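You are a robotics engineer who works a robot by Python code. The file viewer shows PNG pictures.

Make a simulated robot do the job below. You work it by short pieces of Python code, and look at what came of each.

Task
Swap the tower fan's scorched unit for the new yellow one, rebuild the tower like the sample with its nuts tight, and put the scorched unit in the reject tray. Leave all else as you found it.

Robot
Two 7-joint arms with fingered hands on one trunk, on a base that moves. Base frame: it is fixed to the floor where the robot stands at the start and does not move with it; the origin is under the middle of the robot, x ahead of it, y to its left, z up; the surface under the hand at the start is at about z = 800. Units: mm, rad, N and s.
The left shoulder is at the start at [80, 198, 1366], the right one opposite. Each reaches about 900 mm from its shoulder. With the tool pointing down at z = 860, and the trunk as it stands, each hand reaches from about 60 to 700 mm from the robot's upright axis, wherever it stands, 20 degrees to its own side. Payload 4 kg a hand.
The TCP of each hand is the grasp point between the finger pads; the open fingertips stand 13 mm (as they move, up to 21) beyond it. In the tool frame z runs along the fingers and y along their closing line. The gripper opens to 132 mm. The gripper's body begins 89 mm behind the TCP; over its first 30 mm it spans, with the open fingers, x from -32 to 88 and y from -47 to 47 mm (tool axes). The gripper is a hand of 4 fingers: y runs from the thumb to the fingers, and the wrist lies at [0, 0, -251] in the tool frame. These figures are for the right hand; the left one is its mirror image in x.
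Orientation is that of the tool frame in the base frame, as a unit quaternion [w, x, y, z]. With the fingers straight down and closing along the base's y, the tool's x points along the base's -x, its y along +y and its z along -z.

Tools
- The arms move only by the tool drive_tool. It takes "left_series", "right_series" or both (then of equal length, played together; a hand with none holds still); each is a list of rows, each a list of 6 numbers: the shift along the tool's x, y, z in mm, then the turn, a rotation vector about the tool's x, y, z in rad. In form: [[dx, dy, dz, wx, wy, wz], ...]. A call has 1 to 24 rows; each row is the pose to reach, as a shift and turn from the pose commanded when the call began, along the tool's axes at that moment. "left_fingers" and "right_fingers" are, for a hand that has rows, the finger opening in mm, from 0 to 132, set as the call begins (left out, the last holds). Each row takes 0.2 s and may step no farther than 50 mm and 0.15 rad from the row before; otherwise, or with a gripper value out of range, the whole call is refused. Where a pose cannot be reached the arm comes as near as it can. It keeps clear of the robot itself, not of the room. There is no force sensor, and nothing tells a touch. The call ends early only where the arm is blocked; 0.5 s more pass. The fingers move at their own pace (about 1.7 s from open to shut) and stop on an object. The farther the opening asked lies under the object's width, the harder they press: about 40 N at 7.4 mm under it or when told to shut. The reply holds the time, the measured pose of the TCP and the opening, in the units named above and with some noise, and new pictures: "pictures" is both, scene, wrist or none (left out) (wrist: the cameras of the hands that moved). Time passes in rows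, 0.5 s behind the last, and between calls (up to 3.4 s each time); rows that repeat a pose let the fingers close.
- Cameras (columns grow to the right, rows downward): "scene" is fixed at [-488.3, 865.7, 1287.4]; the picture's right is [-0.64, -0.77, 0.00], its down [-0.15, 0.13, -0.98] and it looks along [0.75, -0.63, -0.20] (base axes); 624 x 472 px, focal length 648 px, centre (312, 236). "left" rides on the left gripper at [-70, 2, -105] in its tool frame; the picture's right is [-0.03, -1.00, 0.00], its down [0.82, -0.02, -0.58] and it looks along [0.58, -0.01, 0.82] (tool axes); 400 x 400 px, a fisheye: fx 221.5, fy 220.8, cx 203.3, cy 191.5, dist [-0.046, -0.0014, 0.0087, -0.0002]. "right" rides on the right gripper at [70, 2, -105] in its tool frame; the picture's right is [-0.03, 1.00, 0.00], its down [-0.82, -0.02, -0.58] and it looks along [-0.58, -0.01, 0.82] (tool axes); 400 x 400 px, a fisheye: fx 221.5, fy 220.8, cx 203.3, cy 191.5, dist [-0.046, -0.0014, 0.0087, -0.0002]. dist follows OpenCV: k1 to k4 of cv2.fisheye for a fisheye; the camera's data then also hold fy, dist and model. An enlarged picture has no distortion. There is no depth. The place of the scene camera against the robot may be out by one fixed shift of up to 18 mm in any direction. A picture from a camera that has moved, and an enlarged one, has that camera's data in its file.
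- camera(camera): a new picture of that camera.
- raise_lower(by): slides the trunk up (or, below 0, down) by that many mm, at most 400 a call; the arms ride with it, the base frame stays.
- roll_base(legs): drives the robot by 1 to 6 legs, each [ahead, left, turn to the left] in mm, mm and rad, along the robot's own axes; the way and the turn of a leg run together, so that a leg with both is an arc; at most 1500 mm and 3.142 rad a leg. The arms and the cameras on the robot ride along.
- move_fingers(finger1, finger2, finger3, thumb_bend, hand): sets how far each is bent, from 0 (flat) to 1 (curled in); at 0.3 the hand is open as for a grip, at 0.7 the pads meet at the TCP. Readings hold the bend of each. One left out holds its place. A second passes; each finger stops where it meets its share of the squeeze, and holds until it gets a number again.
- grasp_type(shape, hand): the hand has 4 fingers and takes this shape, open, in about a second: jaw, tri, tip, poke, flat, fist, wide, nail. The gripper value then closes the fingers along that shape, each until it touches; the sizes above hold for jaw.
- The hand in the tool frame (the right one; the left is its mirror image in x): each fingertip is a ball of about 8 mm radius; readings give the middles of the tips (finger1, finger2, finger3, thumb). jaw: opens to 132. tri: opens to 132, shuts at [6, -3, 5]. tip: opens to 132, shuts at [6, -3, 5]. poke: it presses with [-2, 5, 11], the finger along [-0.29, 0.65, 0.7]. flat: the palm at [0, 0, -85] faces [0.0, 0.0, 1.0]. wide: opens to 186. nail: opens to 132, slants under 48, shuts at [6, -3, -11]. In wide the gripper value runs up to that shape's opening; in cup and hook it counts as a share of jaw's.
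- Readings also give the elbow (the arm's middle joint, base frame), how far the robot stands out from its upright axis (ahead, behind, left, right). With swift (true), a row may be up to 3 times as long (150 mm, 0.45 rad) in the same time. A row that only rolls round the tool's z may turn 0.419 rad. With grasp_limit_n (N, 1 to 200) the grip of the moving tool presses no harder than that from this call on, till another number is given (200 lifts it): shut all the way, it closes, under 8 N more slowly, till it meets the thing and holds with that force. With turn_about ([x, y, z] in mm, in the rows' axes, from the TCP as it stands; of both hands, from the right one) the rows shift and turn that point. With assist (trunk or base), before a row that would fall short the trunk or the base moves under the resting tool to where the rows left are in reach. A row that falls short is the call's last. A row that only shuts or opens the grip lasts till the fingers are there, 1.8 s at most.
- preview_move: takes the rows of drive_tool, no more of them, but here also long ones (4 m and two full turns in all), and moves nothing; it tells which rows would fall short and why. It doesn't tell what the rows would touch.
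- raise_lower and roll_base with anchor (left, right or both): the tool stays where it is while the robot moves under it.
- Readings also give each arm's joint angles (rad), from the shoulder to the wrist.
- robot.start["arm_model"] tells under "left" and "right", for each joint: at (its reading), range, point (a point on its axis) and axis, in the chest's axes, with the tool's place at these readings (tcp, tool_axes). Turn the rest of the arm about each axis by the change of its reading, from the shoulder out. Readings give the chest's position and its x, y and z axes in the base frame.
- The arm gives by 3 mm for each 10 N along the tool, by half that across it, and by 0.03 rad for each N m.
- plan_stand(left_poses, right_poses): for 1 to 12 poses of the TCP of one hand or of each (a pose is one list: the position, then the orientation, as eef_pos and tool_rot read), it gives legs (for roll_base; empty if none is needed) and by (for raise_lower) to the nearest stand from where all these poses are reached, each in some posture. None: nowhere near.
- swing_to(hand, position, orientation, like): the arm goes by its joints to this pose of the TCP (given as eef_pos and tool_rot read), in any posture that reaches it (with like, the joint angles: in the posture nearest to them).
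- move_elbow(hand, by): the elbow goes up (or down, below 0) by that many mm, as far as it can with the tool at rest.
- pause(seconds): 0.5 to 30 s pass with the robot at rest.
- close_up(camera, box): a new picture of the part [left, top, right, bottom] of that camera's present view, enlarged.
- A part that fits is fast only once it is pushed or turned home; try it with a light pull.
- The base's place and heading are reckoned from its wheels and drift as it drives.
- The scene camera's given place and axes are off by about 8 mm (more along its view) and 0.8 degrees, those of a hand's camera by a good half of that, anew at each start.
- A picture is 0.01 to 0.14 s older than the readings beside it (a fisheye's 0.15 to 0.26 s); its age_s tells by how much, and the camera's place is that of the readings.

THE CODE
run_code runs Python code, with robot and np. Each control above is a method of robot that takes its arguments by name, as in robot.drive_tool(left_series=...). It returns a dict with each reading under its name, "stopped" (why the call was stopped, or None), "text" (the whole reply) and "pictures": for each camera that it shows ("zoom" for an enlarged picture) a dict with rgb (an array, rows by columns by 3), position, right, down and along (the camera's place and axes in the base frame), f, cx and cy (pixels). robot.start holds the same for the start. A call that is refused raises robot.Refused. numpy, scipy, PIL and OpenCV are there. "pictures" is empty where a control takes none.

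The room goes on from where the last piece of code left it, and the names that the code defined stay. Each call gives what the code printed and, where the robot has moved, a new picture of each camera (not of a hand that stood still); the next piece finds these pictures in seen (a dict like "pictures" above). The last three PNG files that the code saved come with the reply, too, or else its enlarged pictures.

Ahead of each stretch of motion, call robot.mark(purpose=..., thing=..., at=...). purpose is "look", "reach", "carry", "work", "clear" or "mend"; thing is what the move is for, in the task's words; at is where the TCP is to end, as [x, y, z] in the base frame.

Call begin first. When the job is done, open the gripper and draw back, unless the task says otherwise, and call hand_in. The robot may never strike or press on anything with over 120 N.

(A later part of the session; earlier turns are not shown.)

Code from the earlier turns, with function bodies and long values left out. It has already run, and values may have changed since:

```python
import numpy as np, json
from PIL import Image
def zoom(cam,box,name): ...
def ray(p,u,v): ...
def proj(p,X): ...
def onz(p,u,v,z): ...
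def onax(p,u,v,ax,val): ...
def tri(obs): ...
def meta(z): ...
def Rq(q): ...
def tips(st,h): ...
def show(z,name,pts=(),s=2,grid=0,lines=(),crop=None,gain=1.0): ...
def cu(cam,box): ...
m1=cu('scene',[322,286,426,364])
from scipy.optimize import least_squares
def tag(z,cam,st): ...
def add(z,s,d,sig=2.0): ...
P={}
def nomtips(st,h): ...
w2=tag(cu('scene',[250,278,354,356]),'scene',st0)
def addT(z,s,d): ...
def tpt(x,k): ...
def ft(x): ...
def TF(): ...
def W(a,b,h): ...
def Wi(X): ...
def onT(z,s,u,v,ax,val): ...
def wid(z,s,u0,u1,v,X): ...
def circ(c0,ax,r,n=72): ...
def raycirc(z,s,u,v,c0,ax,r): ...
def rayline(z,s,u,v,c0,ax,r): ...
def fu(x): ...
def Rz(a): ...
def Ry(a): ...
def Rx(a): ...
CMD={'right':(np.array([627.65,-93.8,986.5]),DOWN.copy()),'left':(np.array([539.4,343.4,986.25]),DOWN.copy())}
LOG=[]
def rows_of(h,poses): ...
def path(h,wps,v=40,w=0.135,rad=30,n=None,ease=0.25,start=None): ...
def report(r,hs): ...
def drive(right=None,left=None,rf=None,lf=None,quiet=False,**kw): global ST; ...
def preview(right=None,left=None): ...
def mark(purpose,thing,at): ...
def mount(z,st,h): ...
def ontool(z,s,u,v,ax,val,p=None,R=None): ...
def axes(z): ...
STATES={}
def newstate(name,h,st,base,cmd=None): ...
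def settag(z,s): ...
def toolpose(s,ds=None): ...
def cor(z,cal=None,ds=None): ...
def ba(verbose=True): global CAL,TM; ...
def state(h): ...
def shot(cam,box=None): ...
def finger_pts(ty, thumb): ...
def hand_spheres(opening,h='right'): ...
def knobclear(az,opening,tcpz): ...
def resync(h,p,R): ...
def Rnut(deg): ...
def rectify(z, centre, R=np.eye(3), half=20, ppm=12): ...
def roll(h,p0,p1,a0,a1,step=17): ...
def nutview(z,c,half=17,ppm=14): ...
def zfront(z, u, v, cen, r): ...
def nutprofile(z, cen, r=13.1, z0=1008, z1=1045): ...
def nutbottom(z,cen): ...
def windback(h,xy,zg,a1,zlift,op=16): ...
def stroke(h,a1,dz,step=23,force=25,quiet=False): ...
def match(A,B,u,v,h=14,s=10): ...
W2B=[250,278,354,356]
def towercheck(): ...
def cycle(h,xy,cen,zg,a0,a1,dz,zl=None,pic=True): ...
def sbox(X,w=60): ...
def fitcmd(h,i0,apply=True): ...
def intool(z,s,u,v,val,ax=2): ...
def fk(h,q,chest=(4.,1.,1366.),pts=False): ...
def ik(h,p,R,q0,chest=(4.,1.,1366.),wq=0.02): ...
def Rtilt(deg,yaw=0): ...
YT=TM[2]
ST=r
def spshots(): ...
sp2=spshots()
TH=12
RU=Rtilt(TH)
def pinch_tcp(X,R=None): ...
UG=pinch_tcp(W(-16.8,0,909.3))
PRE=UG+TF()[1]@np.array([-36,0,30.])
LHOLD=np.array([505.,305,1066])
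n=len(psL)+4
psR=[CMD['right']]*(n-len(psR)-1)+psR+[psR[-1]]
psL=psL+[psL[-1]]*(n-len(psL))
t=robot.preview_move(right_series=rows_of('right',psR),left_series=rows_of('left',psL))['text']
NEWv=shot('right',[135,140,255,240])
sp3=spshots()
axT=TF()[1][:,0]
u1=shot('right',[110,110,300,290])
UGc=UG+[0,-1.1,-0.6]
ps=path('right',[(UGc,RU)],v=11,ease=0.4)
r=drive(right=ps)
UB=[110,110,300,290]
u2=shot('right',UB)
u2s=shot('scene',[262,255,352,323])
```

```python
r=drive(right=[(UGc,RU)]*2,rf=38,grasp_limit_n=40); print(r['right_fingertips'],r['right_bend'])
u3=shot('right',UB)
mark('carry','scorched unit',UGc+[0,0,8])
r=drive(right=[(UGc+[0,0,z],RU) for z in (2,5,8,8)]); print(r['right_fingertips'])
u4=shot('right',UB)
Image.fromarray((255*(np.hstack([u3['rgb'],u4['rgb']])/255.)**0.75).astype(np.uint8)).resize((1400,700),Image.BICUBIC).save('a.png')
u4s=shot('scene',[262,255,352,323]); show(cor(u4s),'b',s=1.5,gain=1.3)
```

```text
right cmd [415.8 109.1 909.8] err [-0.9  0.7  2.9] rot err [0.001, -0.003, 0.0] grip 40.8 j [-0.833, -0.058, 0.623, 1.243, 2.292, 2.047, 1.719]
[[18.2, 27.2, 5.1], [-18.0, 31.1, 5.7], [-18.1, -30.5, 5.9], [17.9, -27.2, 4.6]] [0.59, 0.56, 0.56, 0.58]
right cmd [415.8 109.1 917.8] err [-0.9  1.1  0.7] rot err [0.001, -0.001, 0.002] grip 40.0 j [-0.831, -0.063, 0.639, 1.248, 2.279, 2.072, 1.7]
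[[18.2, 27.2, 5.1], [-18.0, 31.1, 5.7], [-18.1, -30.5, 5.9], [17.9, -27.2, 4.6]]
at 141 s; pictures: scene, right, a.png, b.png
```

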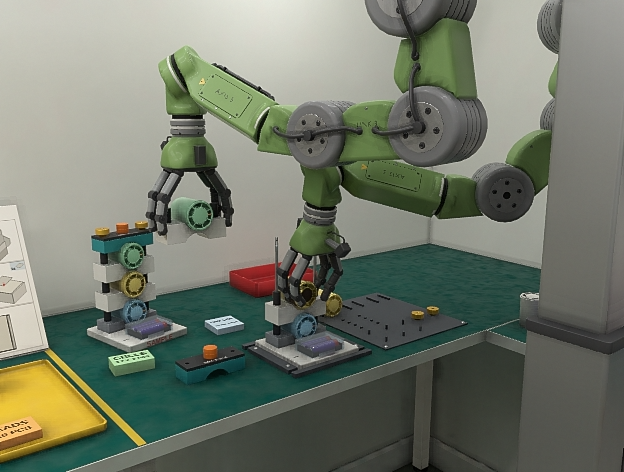

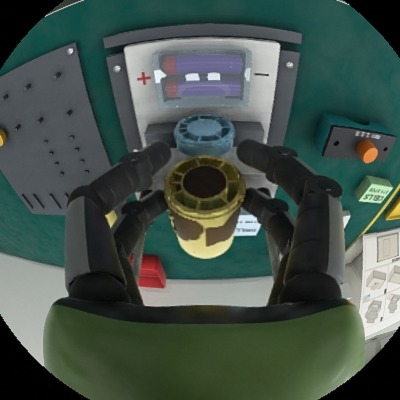

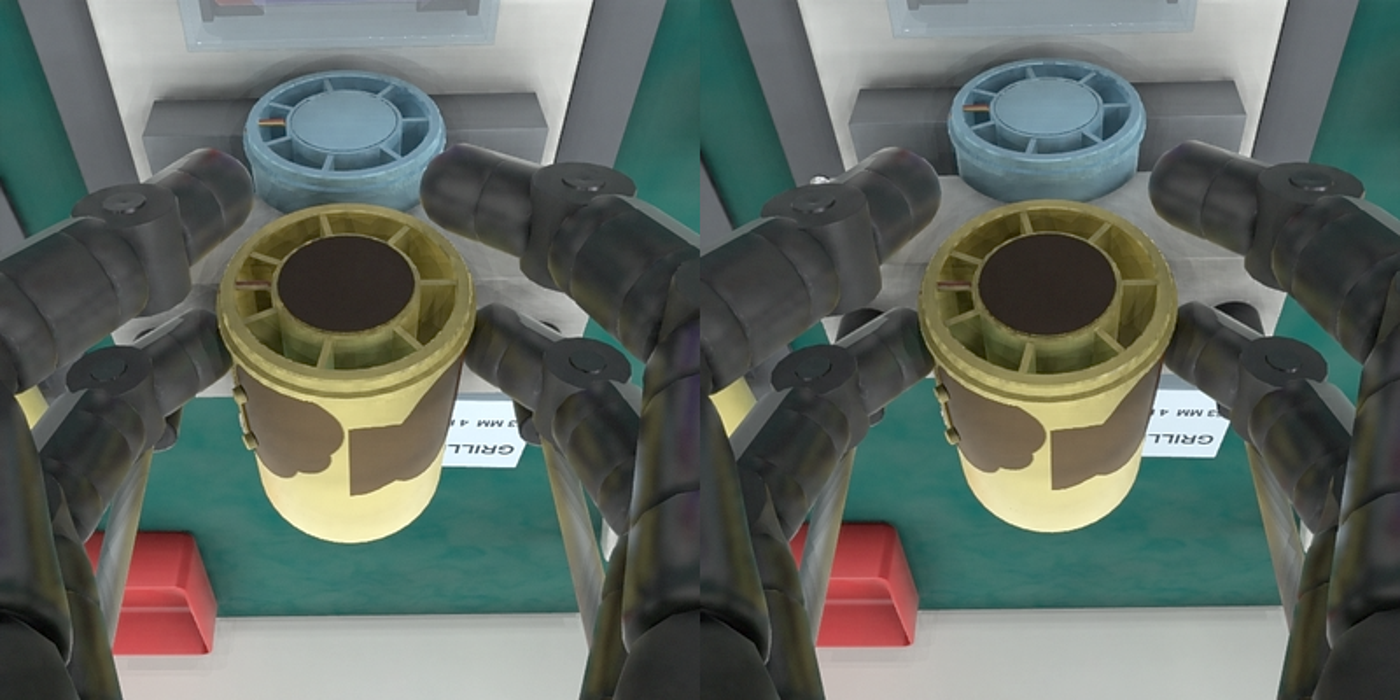

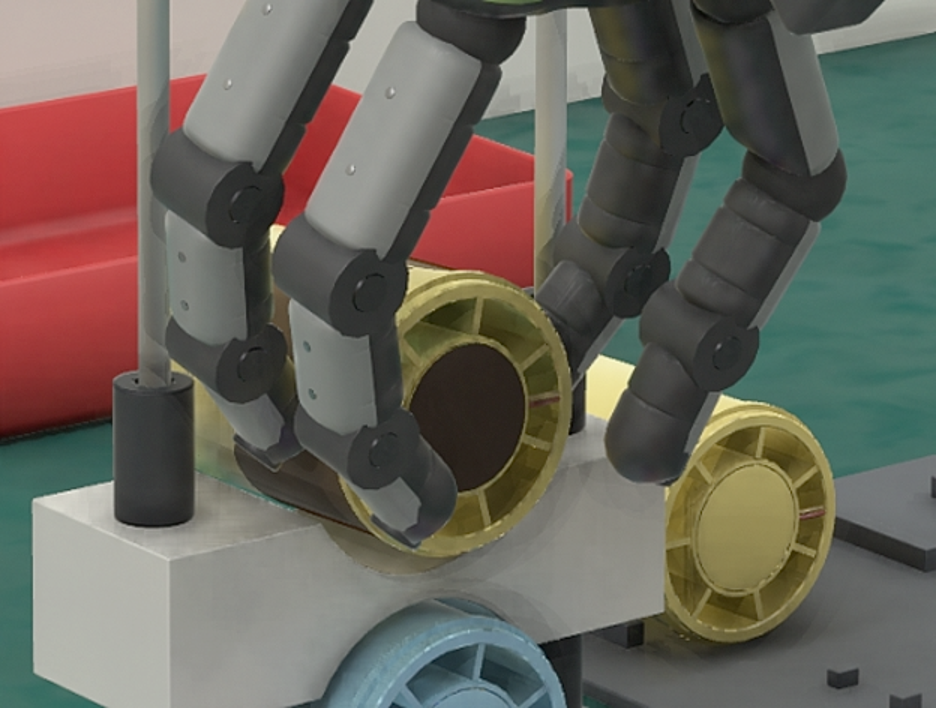

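```python
def unit_marks(z,col=198):
    a=z['rgb'][:,col-6:col+6].astype(float).mean(1); y=(a[:,0]-a[:,2]>25)&(a[:,0]>a[:,1]-8)&(a[:,0]<a[:,1]*1.25)
    idx=np.where(y)[0]; idx=idx[(idx>90)&(idx<340)]
    return idx.min(),idx.max()+1
def unit_fit(z,vs):
    # vs: rows of the front rim's lower edge, the hub's middle and the rear rim's top; unit in the tool frame
    p,R=toolpose(z['state']); c=cor(z)
    def f(x):
        Rl=Ry(np.radians(x[2])); C=np.array([x[0],0,x[1]])
        w=lambda v:p+R@RU.T@TF()[1]@(C+Rl@np.array(v))
        return [proj(c,w([-34.2,0,-25.2]))[1]-vs[0],proj(c,w([-34.2,0,25.2]))[1]-vs[1],proj(c,w([34,0,25.2]))[1]-vs[2]]
    return least_squares(f,[35,-2,0]).x
print(unit_marks(u3),unit_marks(u4))
p=CMD['right'][0]
OUT=UGc+TF()[1]@np.array([-57,0,26.])
mark('carry','scorched unit',OUT)
ps=path('right',[(UGc+TF()[1]@np.array([-12,0,25.]),RU),(OUT,RU)],rad=12,v=16); ps.append(ps[-1])
r=drive(right=ps); print(r['right_fingertips'],r['clock'])
u5=shot('right',UB); print(unit_marks(u5))
Image.fromarray((255*(np.hstack([u4['rgb'],u5['rgb']])/255.)**0.75).astype(np.uint8)).resize((1400,700),Image.BICUBIC).save('a.png')
u5s=shot('scene',[262,245,372,328]); show(cor(u5s),'b',s=1.5,gain=1.3)
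```

```text
(np.int64(117), np.int64(310)) (np.int64(114), np.int64(304))
right cmd [358.8 110.8 935.8] err [0.3 1.3 1.2] rot err [0.001, -0.001, 0.0] grip 40.1 j [-0.946, -0.206, 0.728, 1.374, 2.176, 2.213, 1.712]
[[18.2, 27.2, 5.1], [-18.7, 30.0, 5.7], [-18.0, -30.2, 5.6], [17.9, -27.2, 4.6]] 143.0
(np.int64(115), np.int64(304))
at 143 s; pictures: scene, right, a.png, b.png
```

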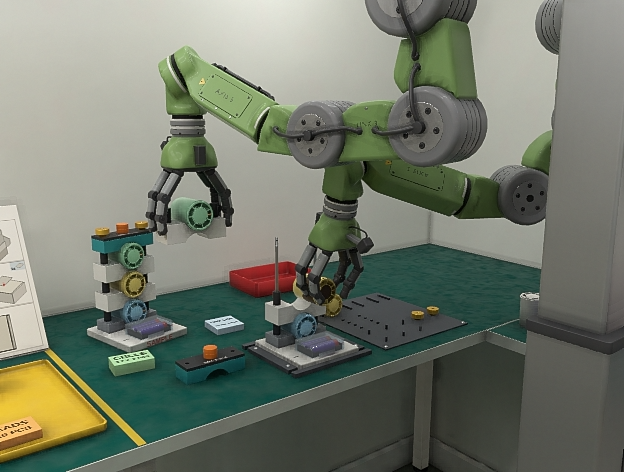

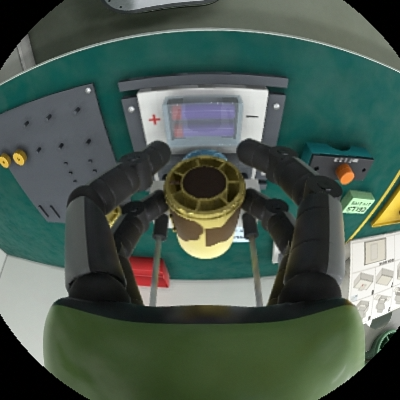

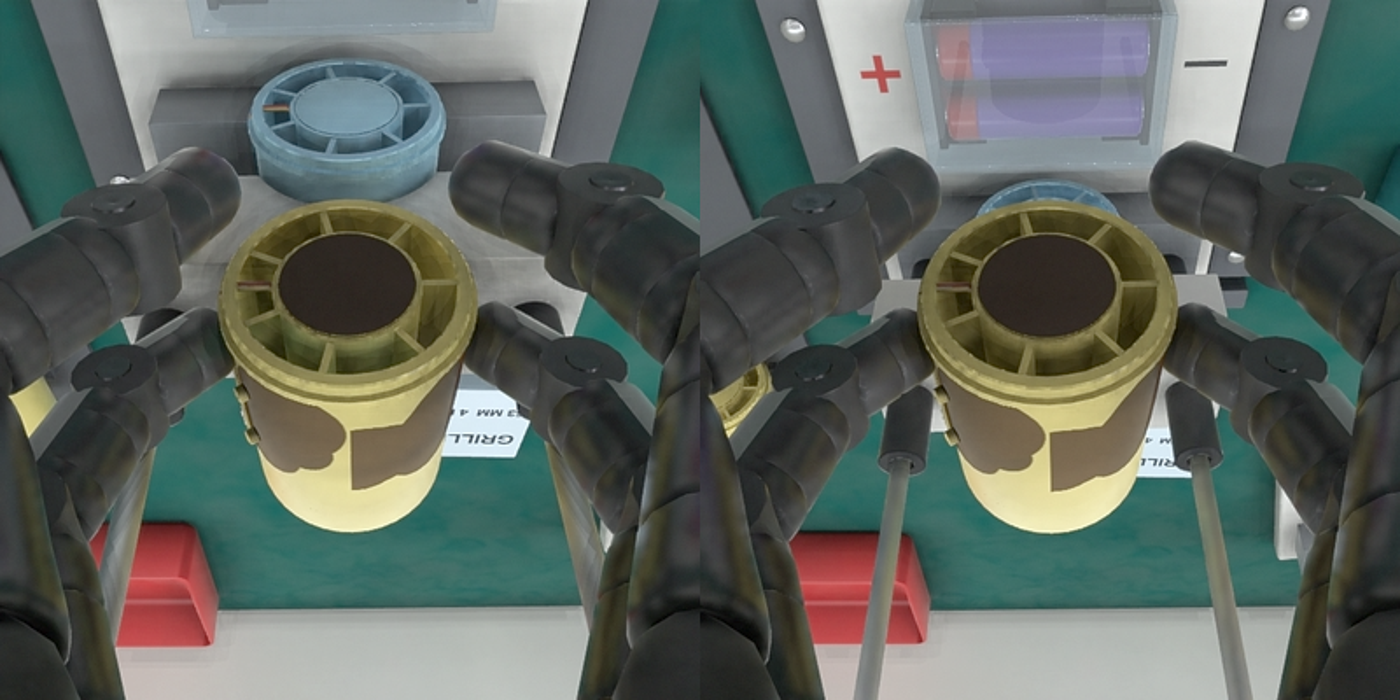

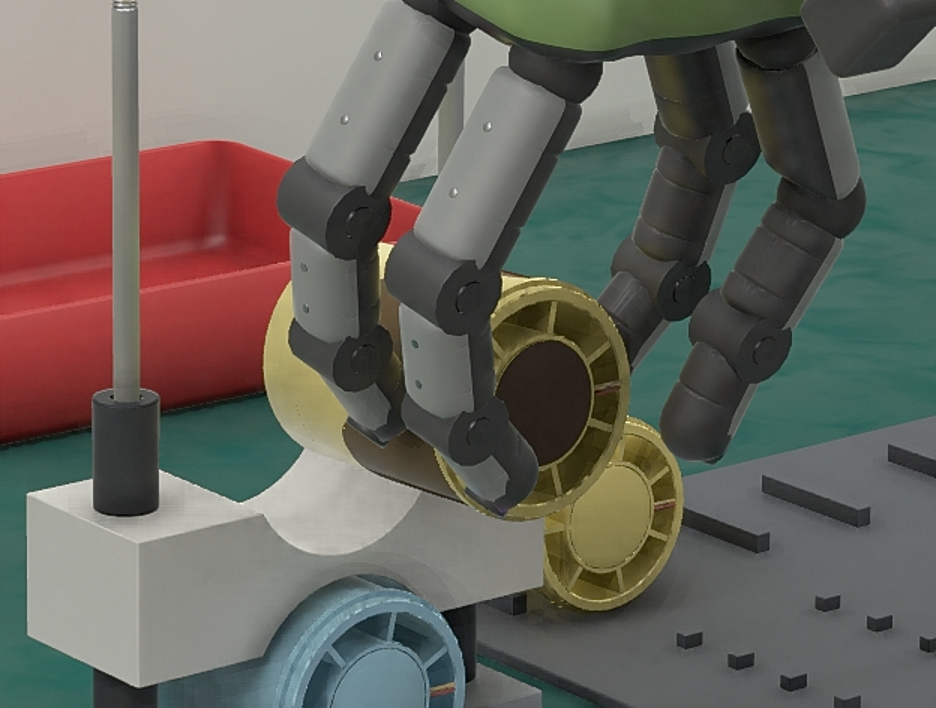

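```python
Xn,e=tri([(cor(NEWv),592/2.2,354/2.2),(cor(m1),142/2,239/2)]); print('new unit front',Xn,e)
mx=P['r2f']-P['r2n']+P['r3f']-P['r3n']+P['r4f']-P['r4n']; YM=np.arctan2(mx[1],mx[0]); print(np.degrees(YM),[P[k] for k in ('r1n','r2n','r2f')])
axM=np.array([np.cos(YT),np.sin(YT),0])
C2=(P['r1n']+P['r2n'])/2+axM*19.8; C2[2]=Xn[2]; print('cradle 2',C2,'cradle 1',C2+TF()[1]@[0,85,0],Xn+34.2*axM)
OFF=np.array([35.9,-0.5,-3.0])
OLDG=C2-OFF
mark('carry','scorched unit',OLDG)
ps=path('right',[([358,-25,930],RU),([480,-140,895],RU),(OLDG+[0,0,30],RU),(OLDG+[0,0,7],RU)],rad=[55,40,15],v=30); ps.append(ps[-1])
print(np.array([a[0] for a in ps]).round(0).tolist()); t=robot.preview_move(right_series=rows_of('right',ps))['text']; print(t)
```

```text
new unit front [527.9 -59.  831.1] [0.5, 0.5]
-2.9196018591249424 [array([ 539.2, -125. ,  809.3]), array([ 538. , -161.8,  809.3]), array([ 577.3, -163.4,  809.2])]
cradle 2 [ 558.4 -144.   831.1] cradle 1 [561.  -59.  831.1] [562.1 -60.1 831.1]
[[359.0, 99.0, 935.0], [359.0, 81.0, 935.0], [358.0, 57.0, 934.0], [358.0, 27.0, 932.0], [362.0, -2.0, 930.0], [372.0, -28.0, 927.0], [388.0, -52.0, 922.0], [409.0, -73.0, 915.0], [431.0, -94.0, 909.0], [453.0, -115.0, 903.0], [478.0, -134.0, 893.0], [499.0, -141.0, 881.0], [517.0, -143.0, 867.0], [523.0, -143.0, 853.0], [523.0, -143.0, 841.0], [523.0, -143.0, 841.0]]
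every row is in reach
right fingertips at the last pose, as now bent (base frame): [[507.0, -116.0, 834.0], [542.0, -114.0, 840.0], [540.0, -174.0, 840.0], [505.0, -170.0, 833.0]]
at 143 s; pictures: scene
```

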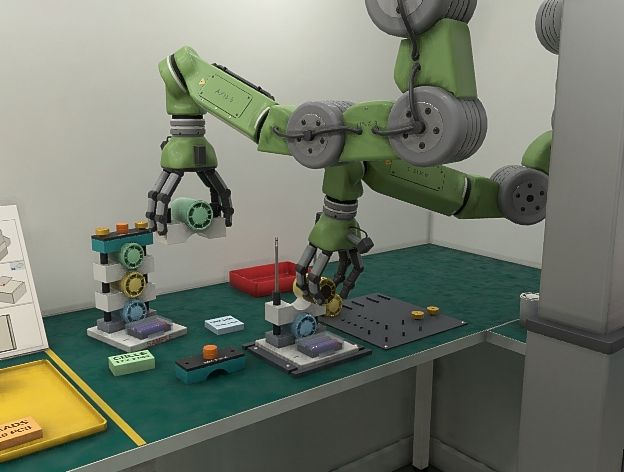

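```python
r=drive(right=ps); print(r['chest position'])
u6=shot('right',UB); print(unit_marks(u6))
ribs=[[P['r1n'],P['r1n']+axM*39.5],[P['r2n'],P['r2f']]]
show(cor(u6),'a',s=2,gain=1.3,lines=ribs,pts=[P['sB1'],P['sA1']])
u6s=shot('scene',sbox(OLDG+[15,0,0],90)); pr=np.array(r['right_eef_pos'])
show(cor(u6s),'b',s=2,gain=1.3,lines=ribs+[circ(CMD['right'][0]+OFF-34.2*axM,axM,25.2)])
```

```text
right cmd [ 522.5 -143.5  841.1] err [-1.2 -0.4 -0.3] rot err [0.001, -0.001, 0.0] grip 40.0 j [-0.141, -0.093, 0.496, 1.23, 2.585, 1.712, 1.22]
[3.1, 0.6, 1411.1]
(np.int64(114), np.int64(303))
at 146 s; pictures: scene, right, a.png, b.png
```

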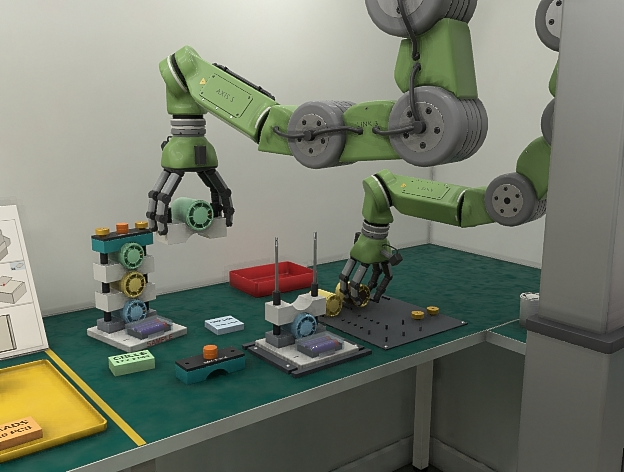

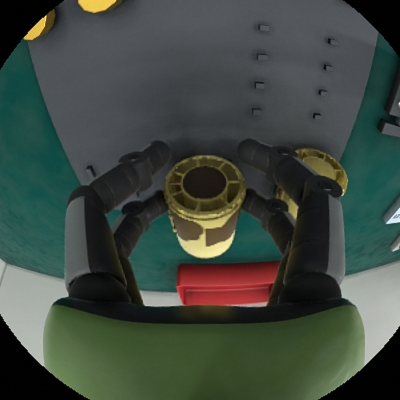

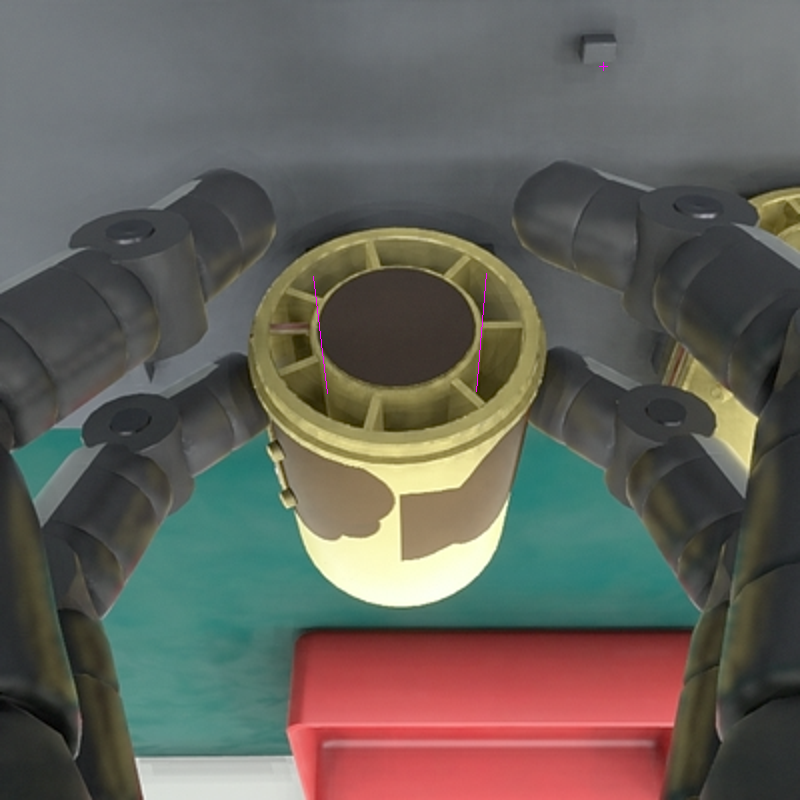

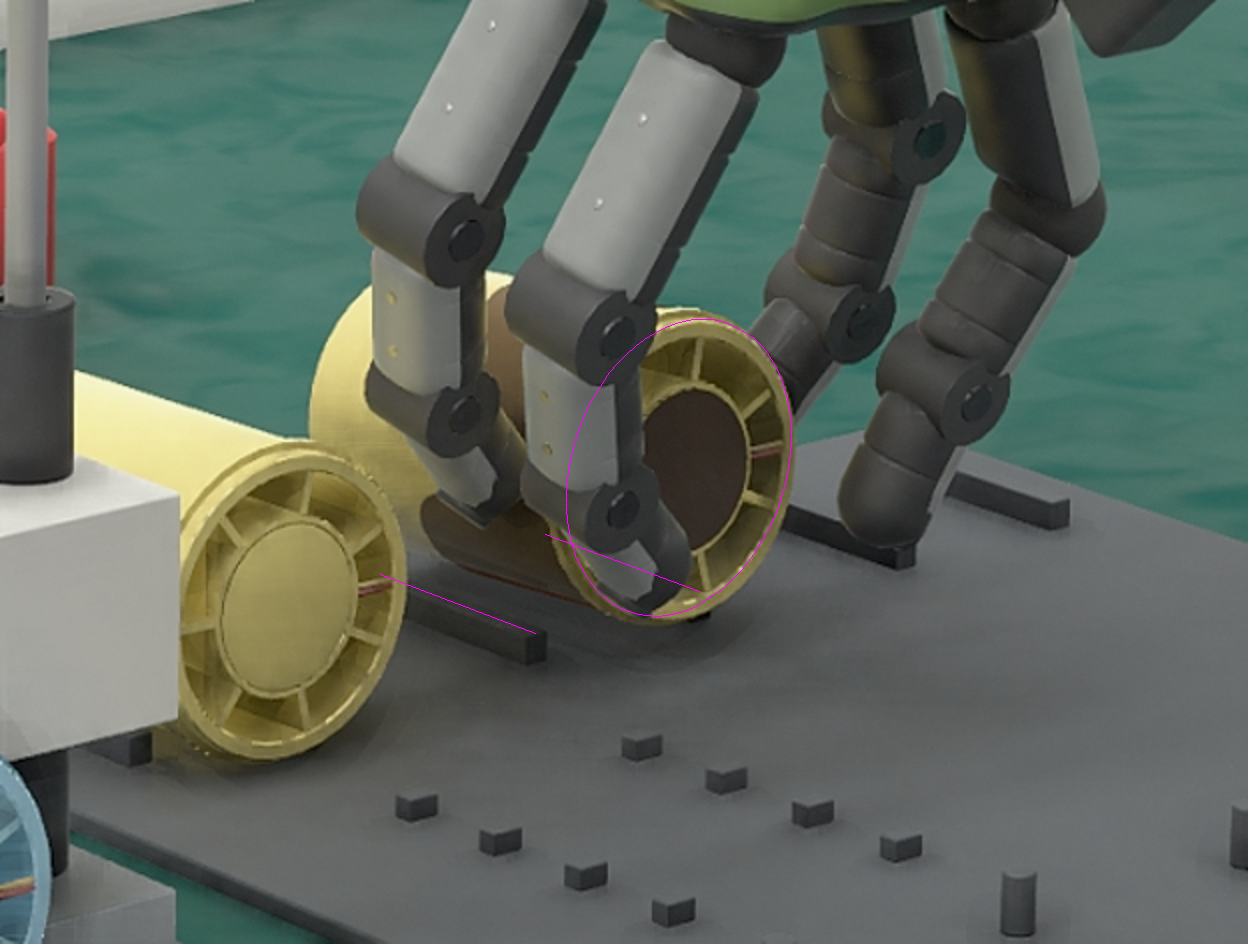

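```python
p=CMD['right'][0]
r=drive(right=[(p+[0,0,z],RU) for z in (-3.2,-5.6,-6.8)]); OLDrest=CMD['right'][0].copy()
u7=shot('right',UB); print(unit_marks(u7))
NEWC=Xn+34.2*axM; NEWC[2]=830.7
NEWG=NEWC-OFF+[0.6,0.2,0.0]; print(NEWG)
mark('clear','scorched unit',OLDrest+[0,0,42])
ps=[(OLDrest,RU)]+path('right',[(OLDrest+[-4,0,48],RU),(NEWG+[-4,0,48],RU),(NEWG+[-2,0,24],RU)],rad=[18,18],v=20); ps.append(ps[-1])
print(np.array([a[0] for a in ps]).round(0).tolist())
r=drive(right=ps[:4],rf=60,quiet=True) if False else None
mark('reach','new yellow unit',NEWG+[-2,0,24])
r=drive(right=ps,rf=60)
u8=shot('right',UB); show(cor(u8),'a',s=2,gain=1.1,lines=[circ(NEWC+k*axM,axM,25.2) for k in (-34.2,34)])
u8s=shot('scene',sbox(OLDG+[15,30,0],90)); show(cor(u8s),'b',s=1.5,gain=1.3,lines=[circ(C2-34.2*axM,axM,25.2)])
```

```text
right cmd [ 522.5 -143.5  834.3] err [-1.2  1.   0.9] rot err [-0.001, -0.001, -0.0] grip 40.0 j [-0.141, -0.084, 0.48, 1.22, 2.595, 1.684, 1.232]
(np.int64(115), np.int64(302))
[526.8 -59.4 833.7]
[[523.0, -143.0, 834.0], [522.0, -143.0, 844.0], [520.0, -143.0, 860.0], [519.0, -140.0, 877.0], [520.0, -124.0, 882.0], [521.0, -103.0, 882.0], [522.0, -82.0, 882.0], [523.0, -63.0, 878.0], [524.0, -59.0, 867.0], [525.0, -59.0, 858.0], [525.0, -59.0, 858.0]]
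right cmd [524.8 -59.4 857.7] err [-0.   0.9  7.5] rot err [-0.013, -0.007, -0.001] grip 61.4 j [-0.351, -0.012, 0.497, 1.196, 2.492, 1.789, 1.393]
at 151 s; pictures: scene, right, a.png, b.png
```

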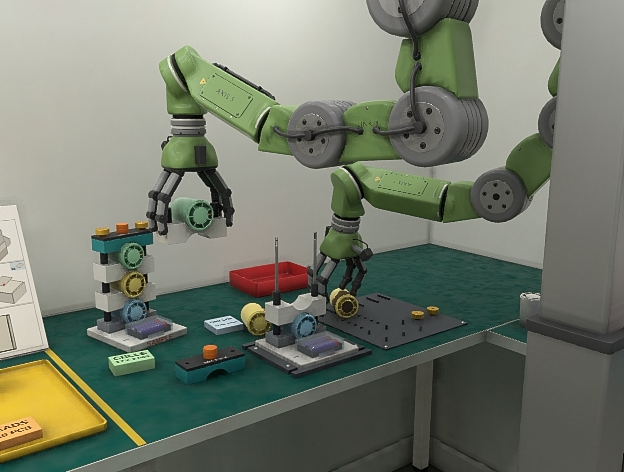

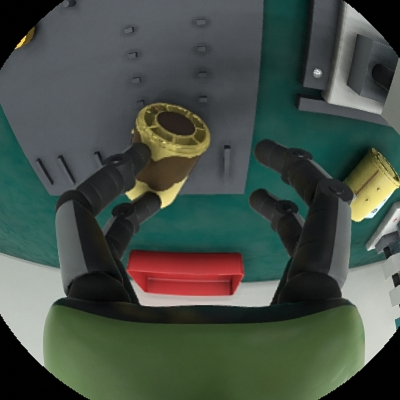

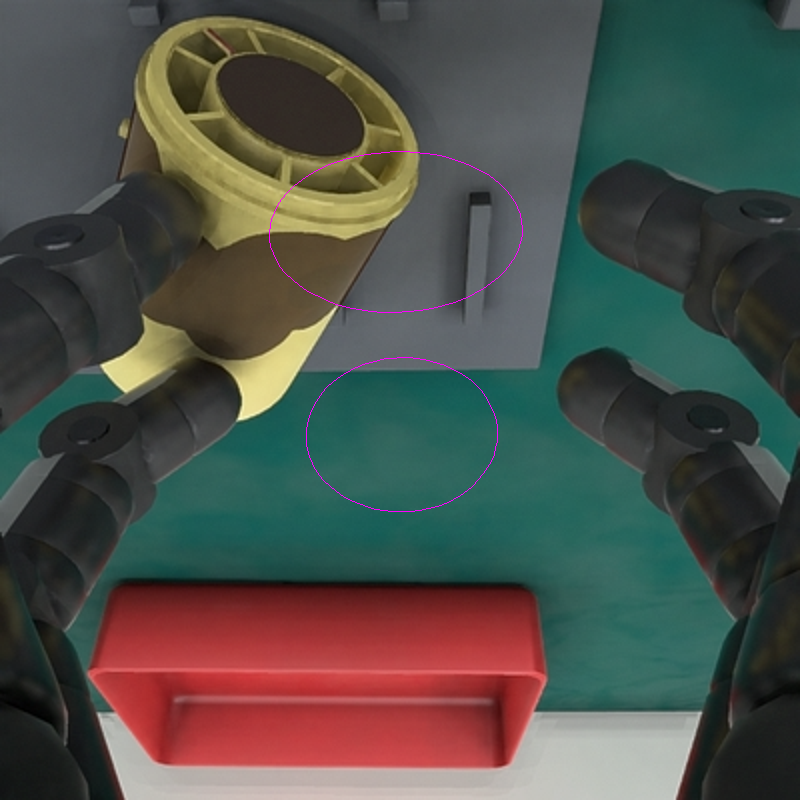

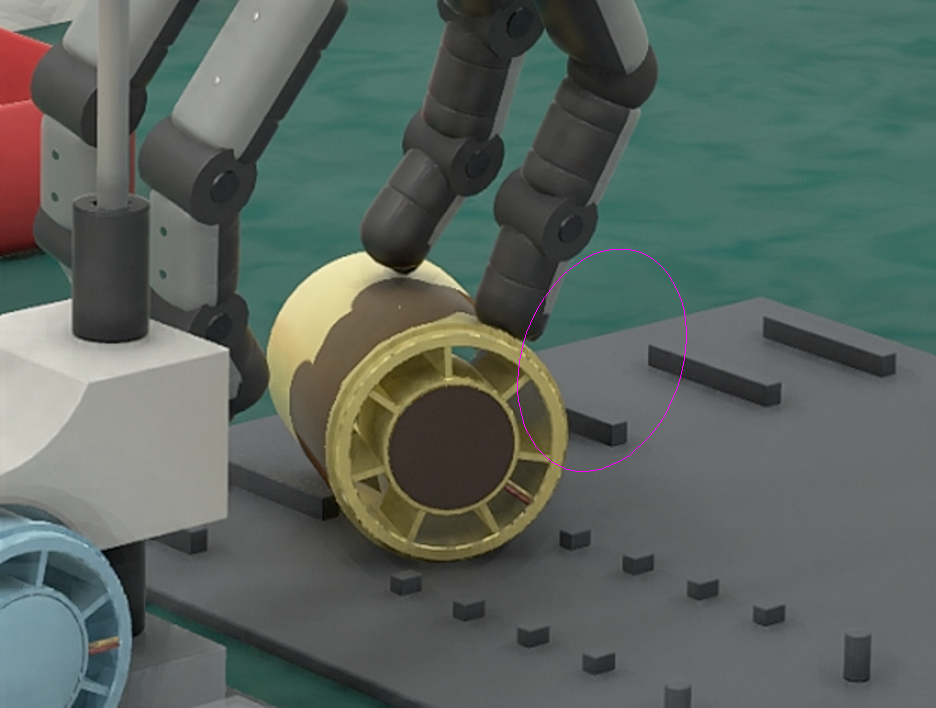

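```python
print(ST['text'])
print(LOG[-2][1]['clock'],LOG[-2][1]['right_fingertips'])
v1=shot('scene',[185,255,395,385]); show(cor(v1),'a',s=2,gain=1.2)
v2=shot('right',[270,80,400,260]); show(cor(v2),'b',s=2.2,gain=1.2)
v3=shot('left',[240,40,400,200]); show(cor(v3),'c',s=2.2,gain=1.2)
```

```text
clock: 151.0
left_eef_pos: [502.4, 303.9, 1067.7]
left_tool_rot: [-0.001, 0.016, 1.0, 0.0]
left_grip_width: 114.7
left_shape: jaw
left_bend: [0.37, 0.37, 0.37, 0.36]
left_fingertips: [[-18.4, 62.4, 6.7], [18.6, 61.6, 7.2], [17.7, -62.7, 7.2], [-18.5, -62.9, 6.9]]
left_joint angles: [0.244, -0.18, 1.445, 0.716, 1.075, -2.615, 2.37]
left_elbow: [217.3, 232.6, 1229.7]
right_eef_pos: [524.8, -58.5, 865.2]
right_tool_rot: [0.108, 0.015, 0.994, -0.008]
right_grip_width: 61.4
right_shape: tri
right_bend: [0.52, 0.52, 0.52, 0.51]
right_fingertips: [[17.5, 37.8, 4.9], [-17.6, 38.1, 5.2], [-17.6, -37.9, 3.8], [18.1, -39.0, 5.5]]
right_joint angles: [-0.351, -0.012, 0.497, 1.196, 2.492, 1.789, 1.393]
right_elbow: [185.1, -162.2, 1110.9]
right joints allow a turn about the tool's z of: [1.571, -4.538]
trunk travel left (down, up): [-822.0, 18.0]
robot x, y, heading: [0.0, 0.9, -0.0]
stands out: [598.0, 275.0, 381.0, 284.0]
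chest position: [0.9, 0.7, 1411.8]
chest axes: [[1.0, -0.0001, -0.0004], [0.0001, 1.0, -0.0008], [0.0004, 0.0008, 1.0]]
147.3 [[18.2, 27.2, 5.1], [-18.1, 30.5, 4.6], [-18.2, -29.7, 4.6], [17.9, -27.2, 4.6]]
at 151 s; pictures: a.png, b.png, c.png
```

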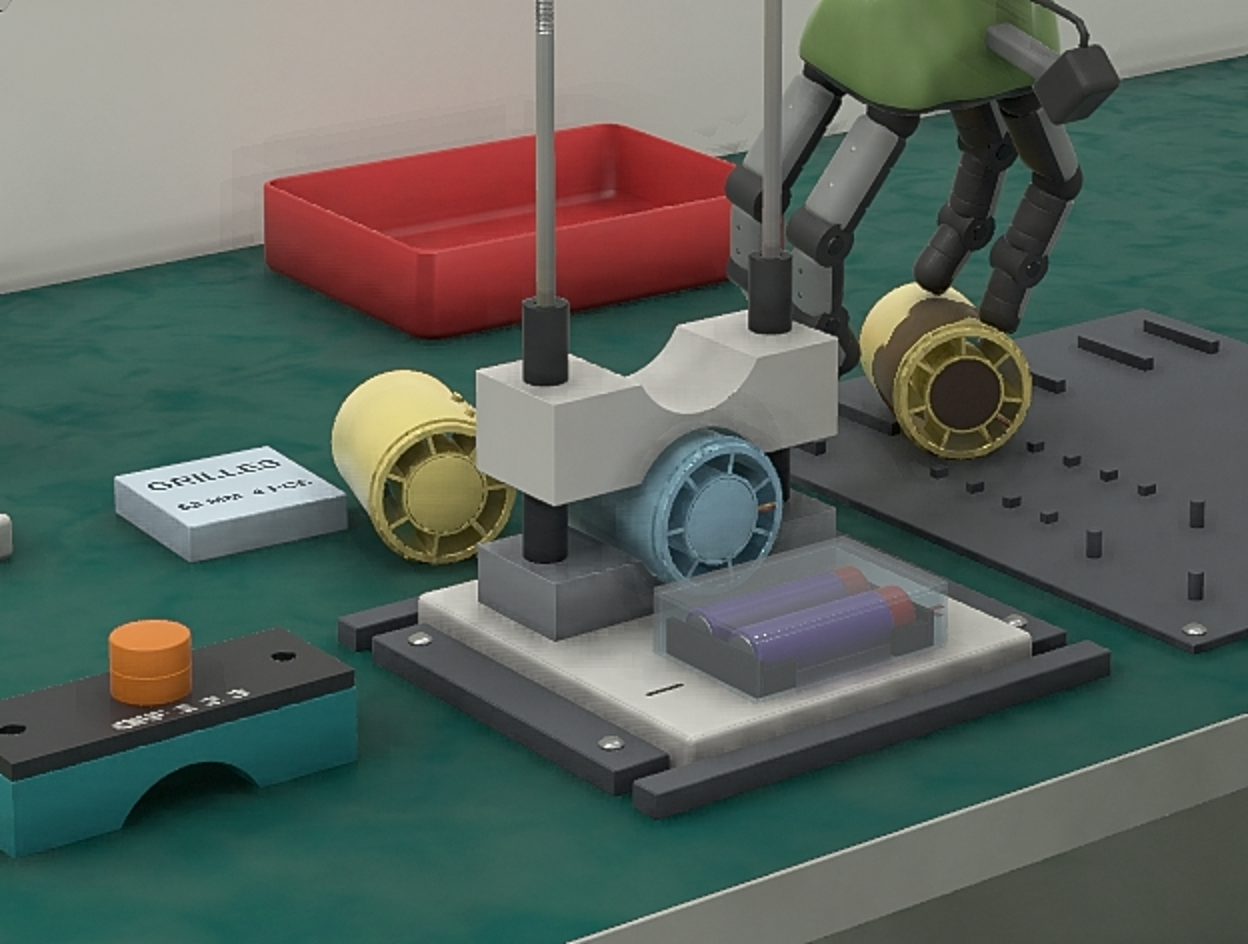

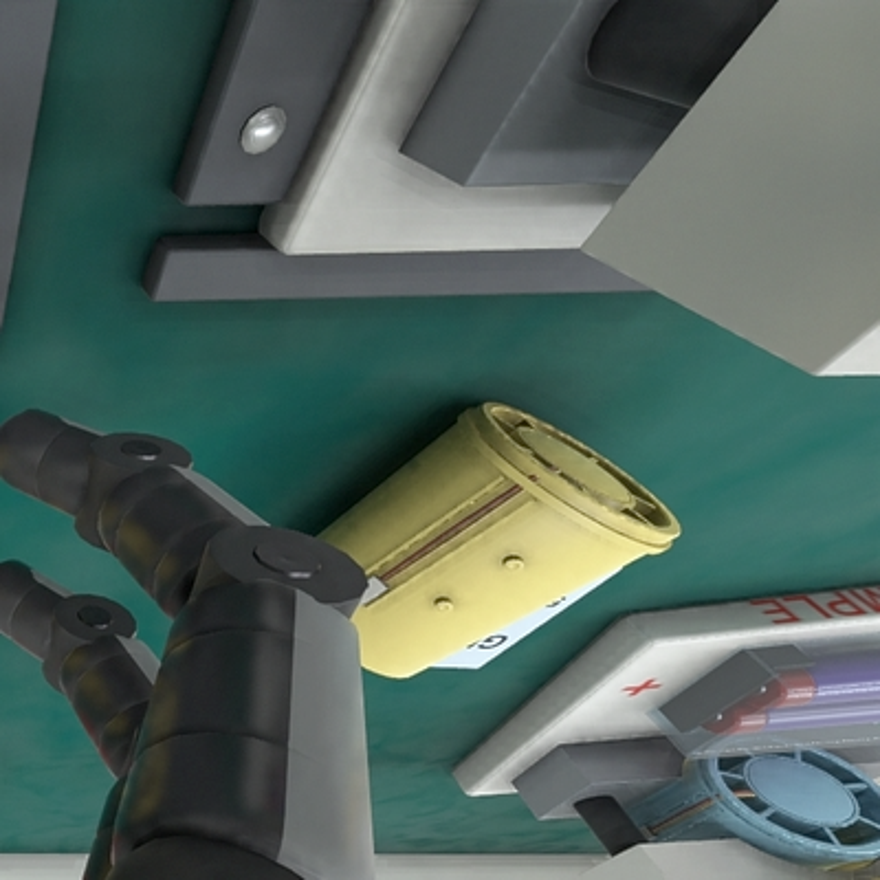

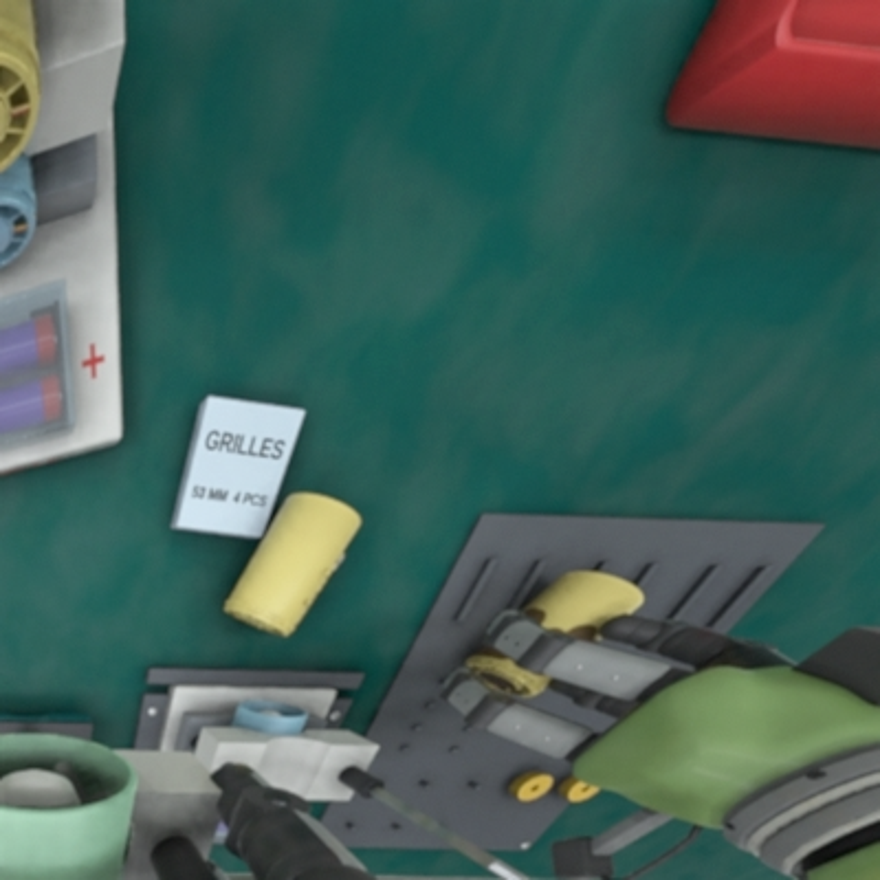

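```python
def axv(yaw,pit=0): return np.array([np.cos(yaw)*np.cos(pit),np.sin(yaw)*np.cos(pit),np.sin(pit)])
def fitunit(x0,hubs,sil,rear=(),zfix=None,r=25.2,L=68.3):
    def f(x):
        c0=x[:3]; ax=axv(x[3],x[4]); o=[]
        for z,s,u,v in hubs:
            oo,d=ray(cor(z),u/s,v/s); w=c0-oo; o+=list(w-d*(w@d))
        o+=[rayline(z,s,u,v,c0,ax,r) for z,s,u,v in sil]
        o+=[0.5*raycirc(z,s,u,v,c0+L*ax,ax,r) for z,s,u,v in rear]
        if zfix: o+=[(c0[2]-zfix)*2,x[4]*200]
        return o
    s=least_squares(f,x0); print(s.x[:3],np.degrees(s.x[3:]),'res',np.array(f(s.x))); return s.x
STATES[u8['state']]['p']=np.array(ST['right_eef_pos'],float); STATES[u8['state']]['R']=Rq(ST['right_tool_rot'])
OLD=fitunit([515,-75,832,-0.4,0],[(u8,2,291,104),(u8s,1.5,452,447)],[(u8,2,388,230),(u8,2,295,380),(u8,2,132,130),(u8s,1.5,285,425),(u8s,1.5,325,480)],[(u8s,1.5,270,345),(u8s,1.5,345,254),(u8s,1.5,300,283)])
NEW=fitunit([535,130,826,-0.4,0],[(v1,2,445,492),(v2,2.2,578,470)],[(v1,2,338,460),(v1,2,372,520),(v3,2.2,286,500),(v3,2.2,230,597),(v3,2.2,359,528),(v3,2.2,298,625),(v2,2.2,455,420),(v2,2.2,330,528),(v2,2.2,620,568),(v2,2.2,430,667)],[(v1,2,333,425),(v1,2,395,371),(v1,2,358,385)])
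def ulines(x): ax=axv(x[3],x[4]); return [circ(x[:3],ax,25.2),circ(x[:3]+68.3*ax,ax,25.2)]
G=[P[k] for k in ('Gfl','Gfr','Gnr','Gnl','Gfl')]
show(cor(v1),'a',s=2,gain=1.2,lines=ulines(OLD)+ulines(NEW)+[G]); show(cor(v3),'c',s=2.2,gain=1.2,lines=ulines(OLD)+ulines(NEW)+[G])
print([match(a,b,*uv,h=30)[0].round(1).tolist() for a,b,uv in zip(sp2,spshots(),[(95,350),(300,355)])])
B=shot('scene',W2B)
for nm,uv in [('lower nl',(342,378)),('blue',(770,580)),('grey nl',(344,736))]:
    d,q=match(w2,B,uv[0]/2,uv[1]/2); print(nm,(d/3.1).round(2).tolist())
```

```text
[501.6 -75.5 831.3] [-28.7  -1.1] res [-0.3  0.6 -0.3  0.5  0.3  0.4  0.9  0.6 -0.3 -0.3  0.2 -0.8 -0.4 -0.5]
[544.2 130.2 827.6] [-21.6  -0.5] res [ 0.1 -0.1  0.4 -0.6 -0.4 -1.  -1.3  1.   0.5  0.6 -0.7  1.9  1.2 -1.2 -0.1 -0.2 -0.1 -1.1 -0.5]
[[0.9, -1.0], [0.7, -0.5]]
lower nl [-3.23, -3.23]
blue [-0.29, -0.3]
grey nl [-0.33, -0.36]
at 151 s; pictures: a.png, c.png
```

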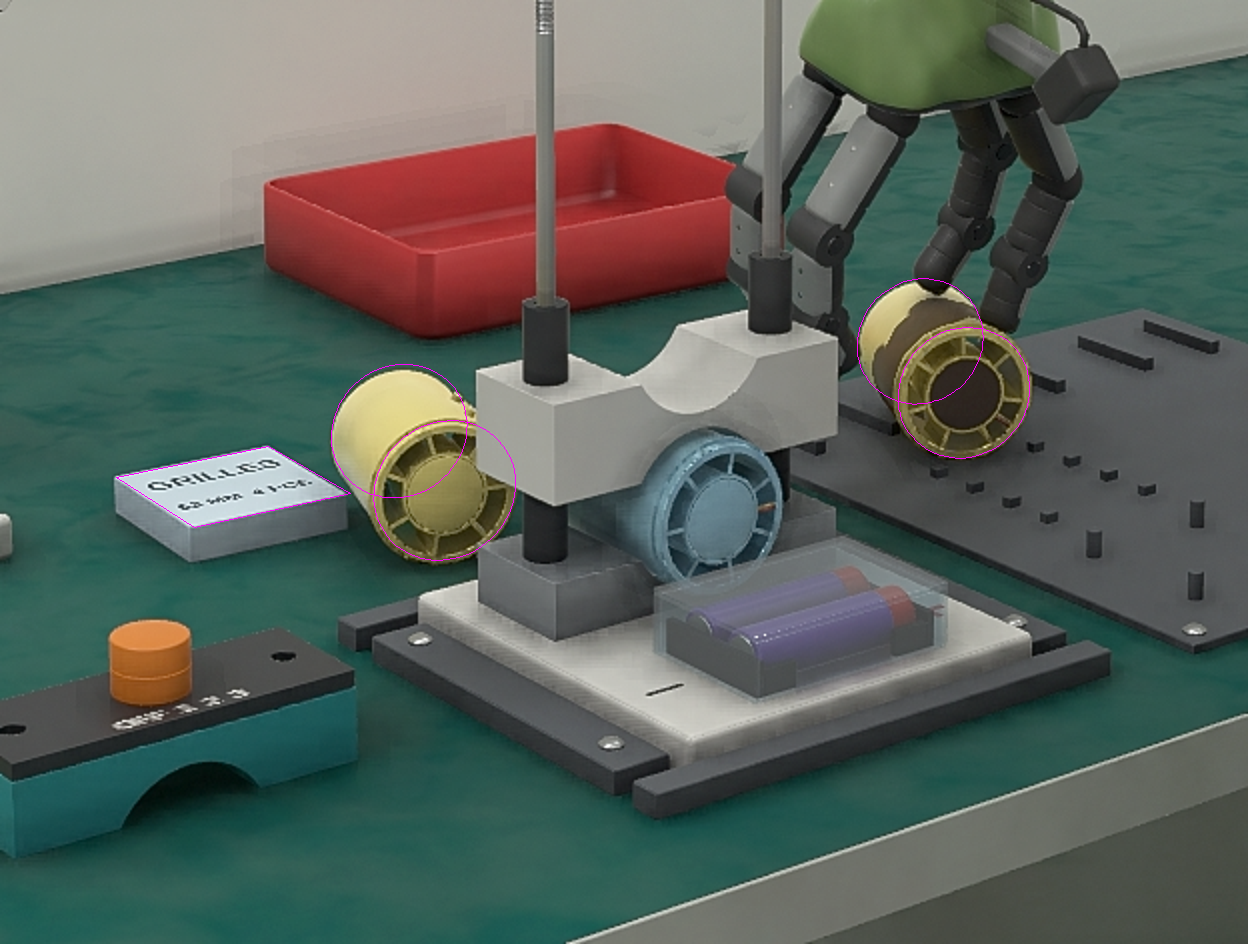

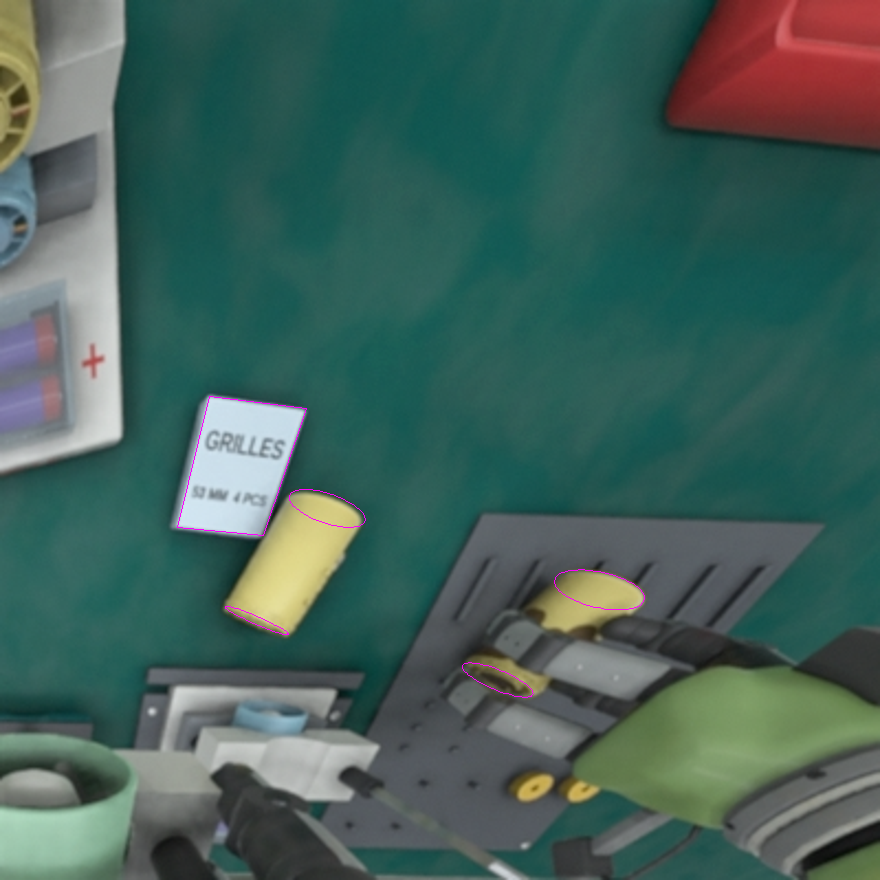

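```python
def faceview(z,c0,yaw,pit=0,half=30,ppm=8):
    ax=axv(yaw,pit); ly=np.array([-np.sin(yaw),np.cos(yaw),0]); up=np.cross(ax,ly)
    return rectify(z,c0,np.array([up,ly,ax]).T,half,ppm)
v4=shot('scene',sbox(NEW[:3],50)); v5=shot('right',[320,145,400,230])
Image.fromarray((255*(np.hstack([faceview(v4,NEW[:3],NEW[3]),faceview(m1,Xn,YT),faceview(w2,W(-34.2,0,907.5),YT)])/255.)**0.7).astype(np.uint8)).save('a.png')
def oncyl(z,s,u,v,x,r):
    o,d=ray(cor(z),u/s,v/s); ax=axv(x[3],x[4]); ly=np.array([-np.sin(x[3]),np.cos(x[3]),0]); up=np.cross(ax,ly)
    M=np.array([ax,ly,up]); o=M@(o-x[:3]); d=M@d; A=d[1:]@d[1:]; B=2*o[1:]@d[1:]; C=o[1:]@o[1:]-r*r
    t=(-B-np.sqrt(B*B-4*A*C))/(2*A); q=o+t*d; return round(q[0],1),round(np.degrees(np.arctan2(q[2],-q[1])),1)
print('wire',oncyl(v2,2.2,515,491,NEW,25.8),oncyl(v2,2.2,400,570,NEW,25.8),'bumps',oncyl(v2,2.2,515,564,NEW,27.5),oncyl(v2,2.2,446,606,NEW,27.5))
show(v5,'b',s=2)
```

```text
wire (np.float64(6.5), np.float64(26.0)) (np.float64(37.1), np.float64(27.4)) bumps (np.float64(18.9), np.float64(55.8)) (np.float64(36.7), np.float64(56.6))
at 151 s; pictures: a.png, b.png
```

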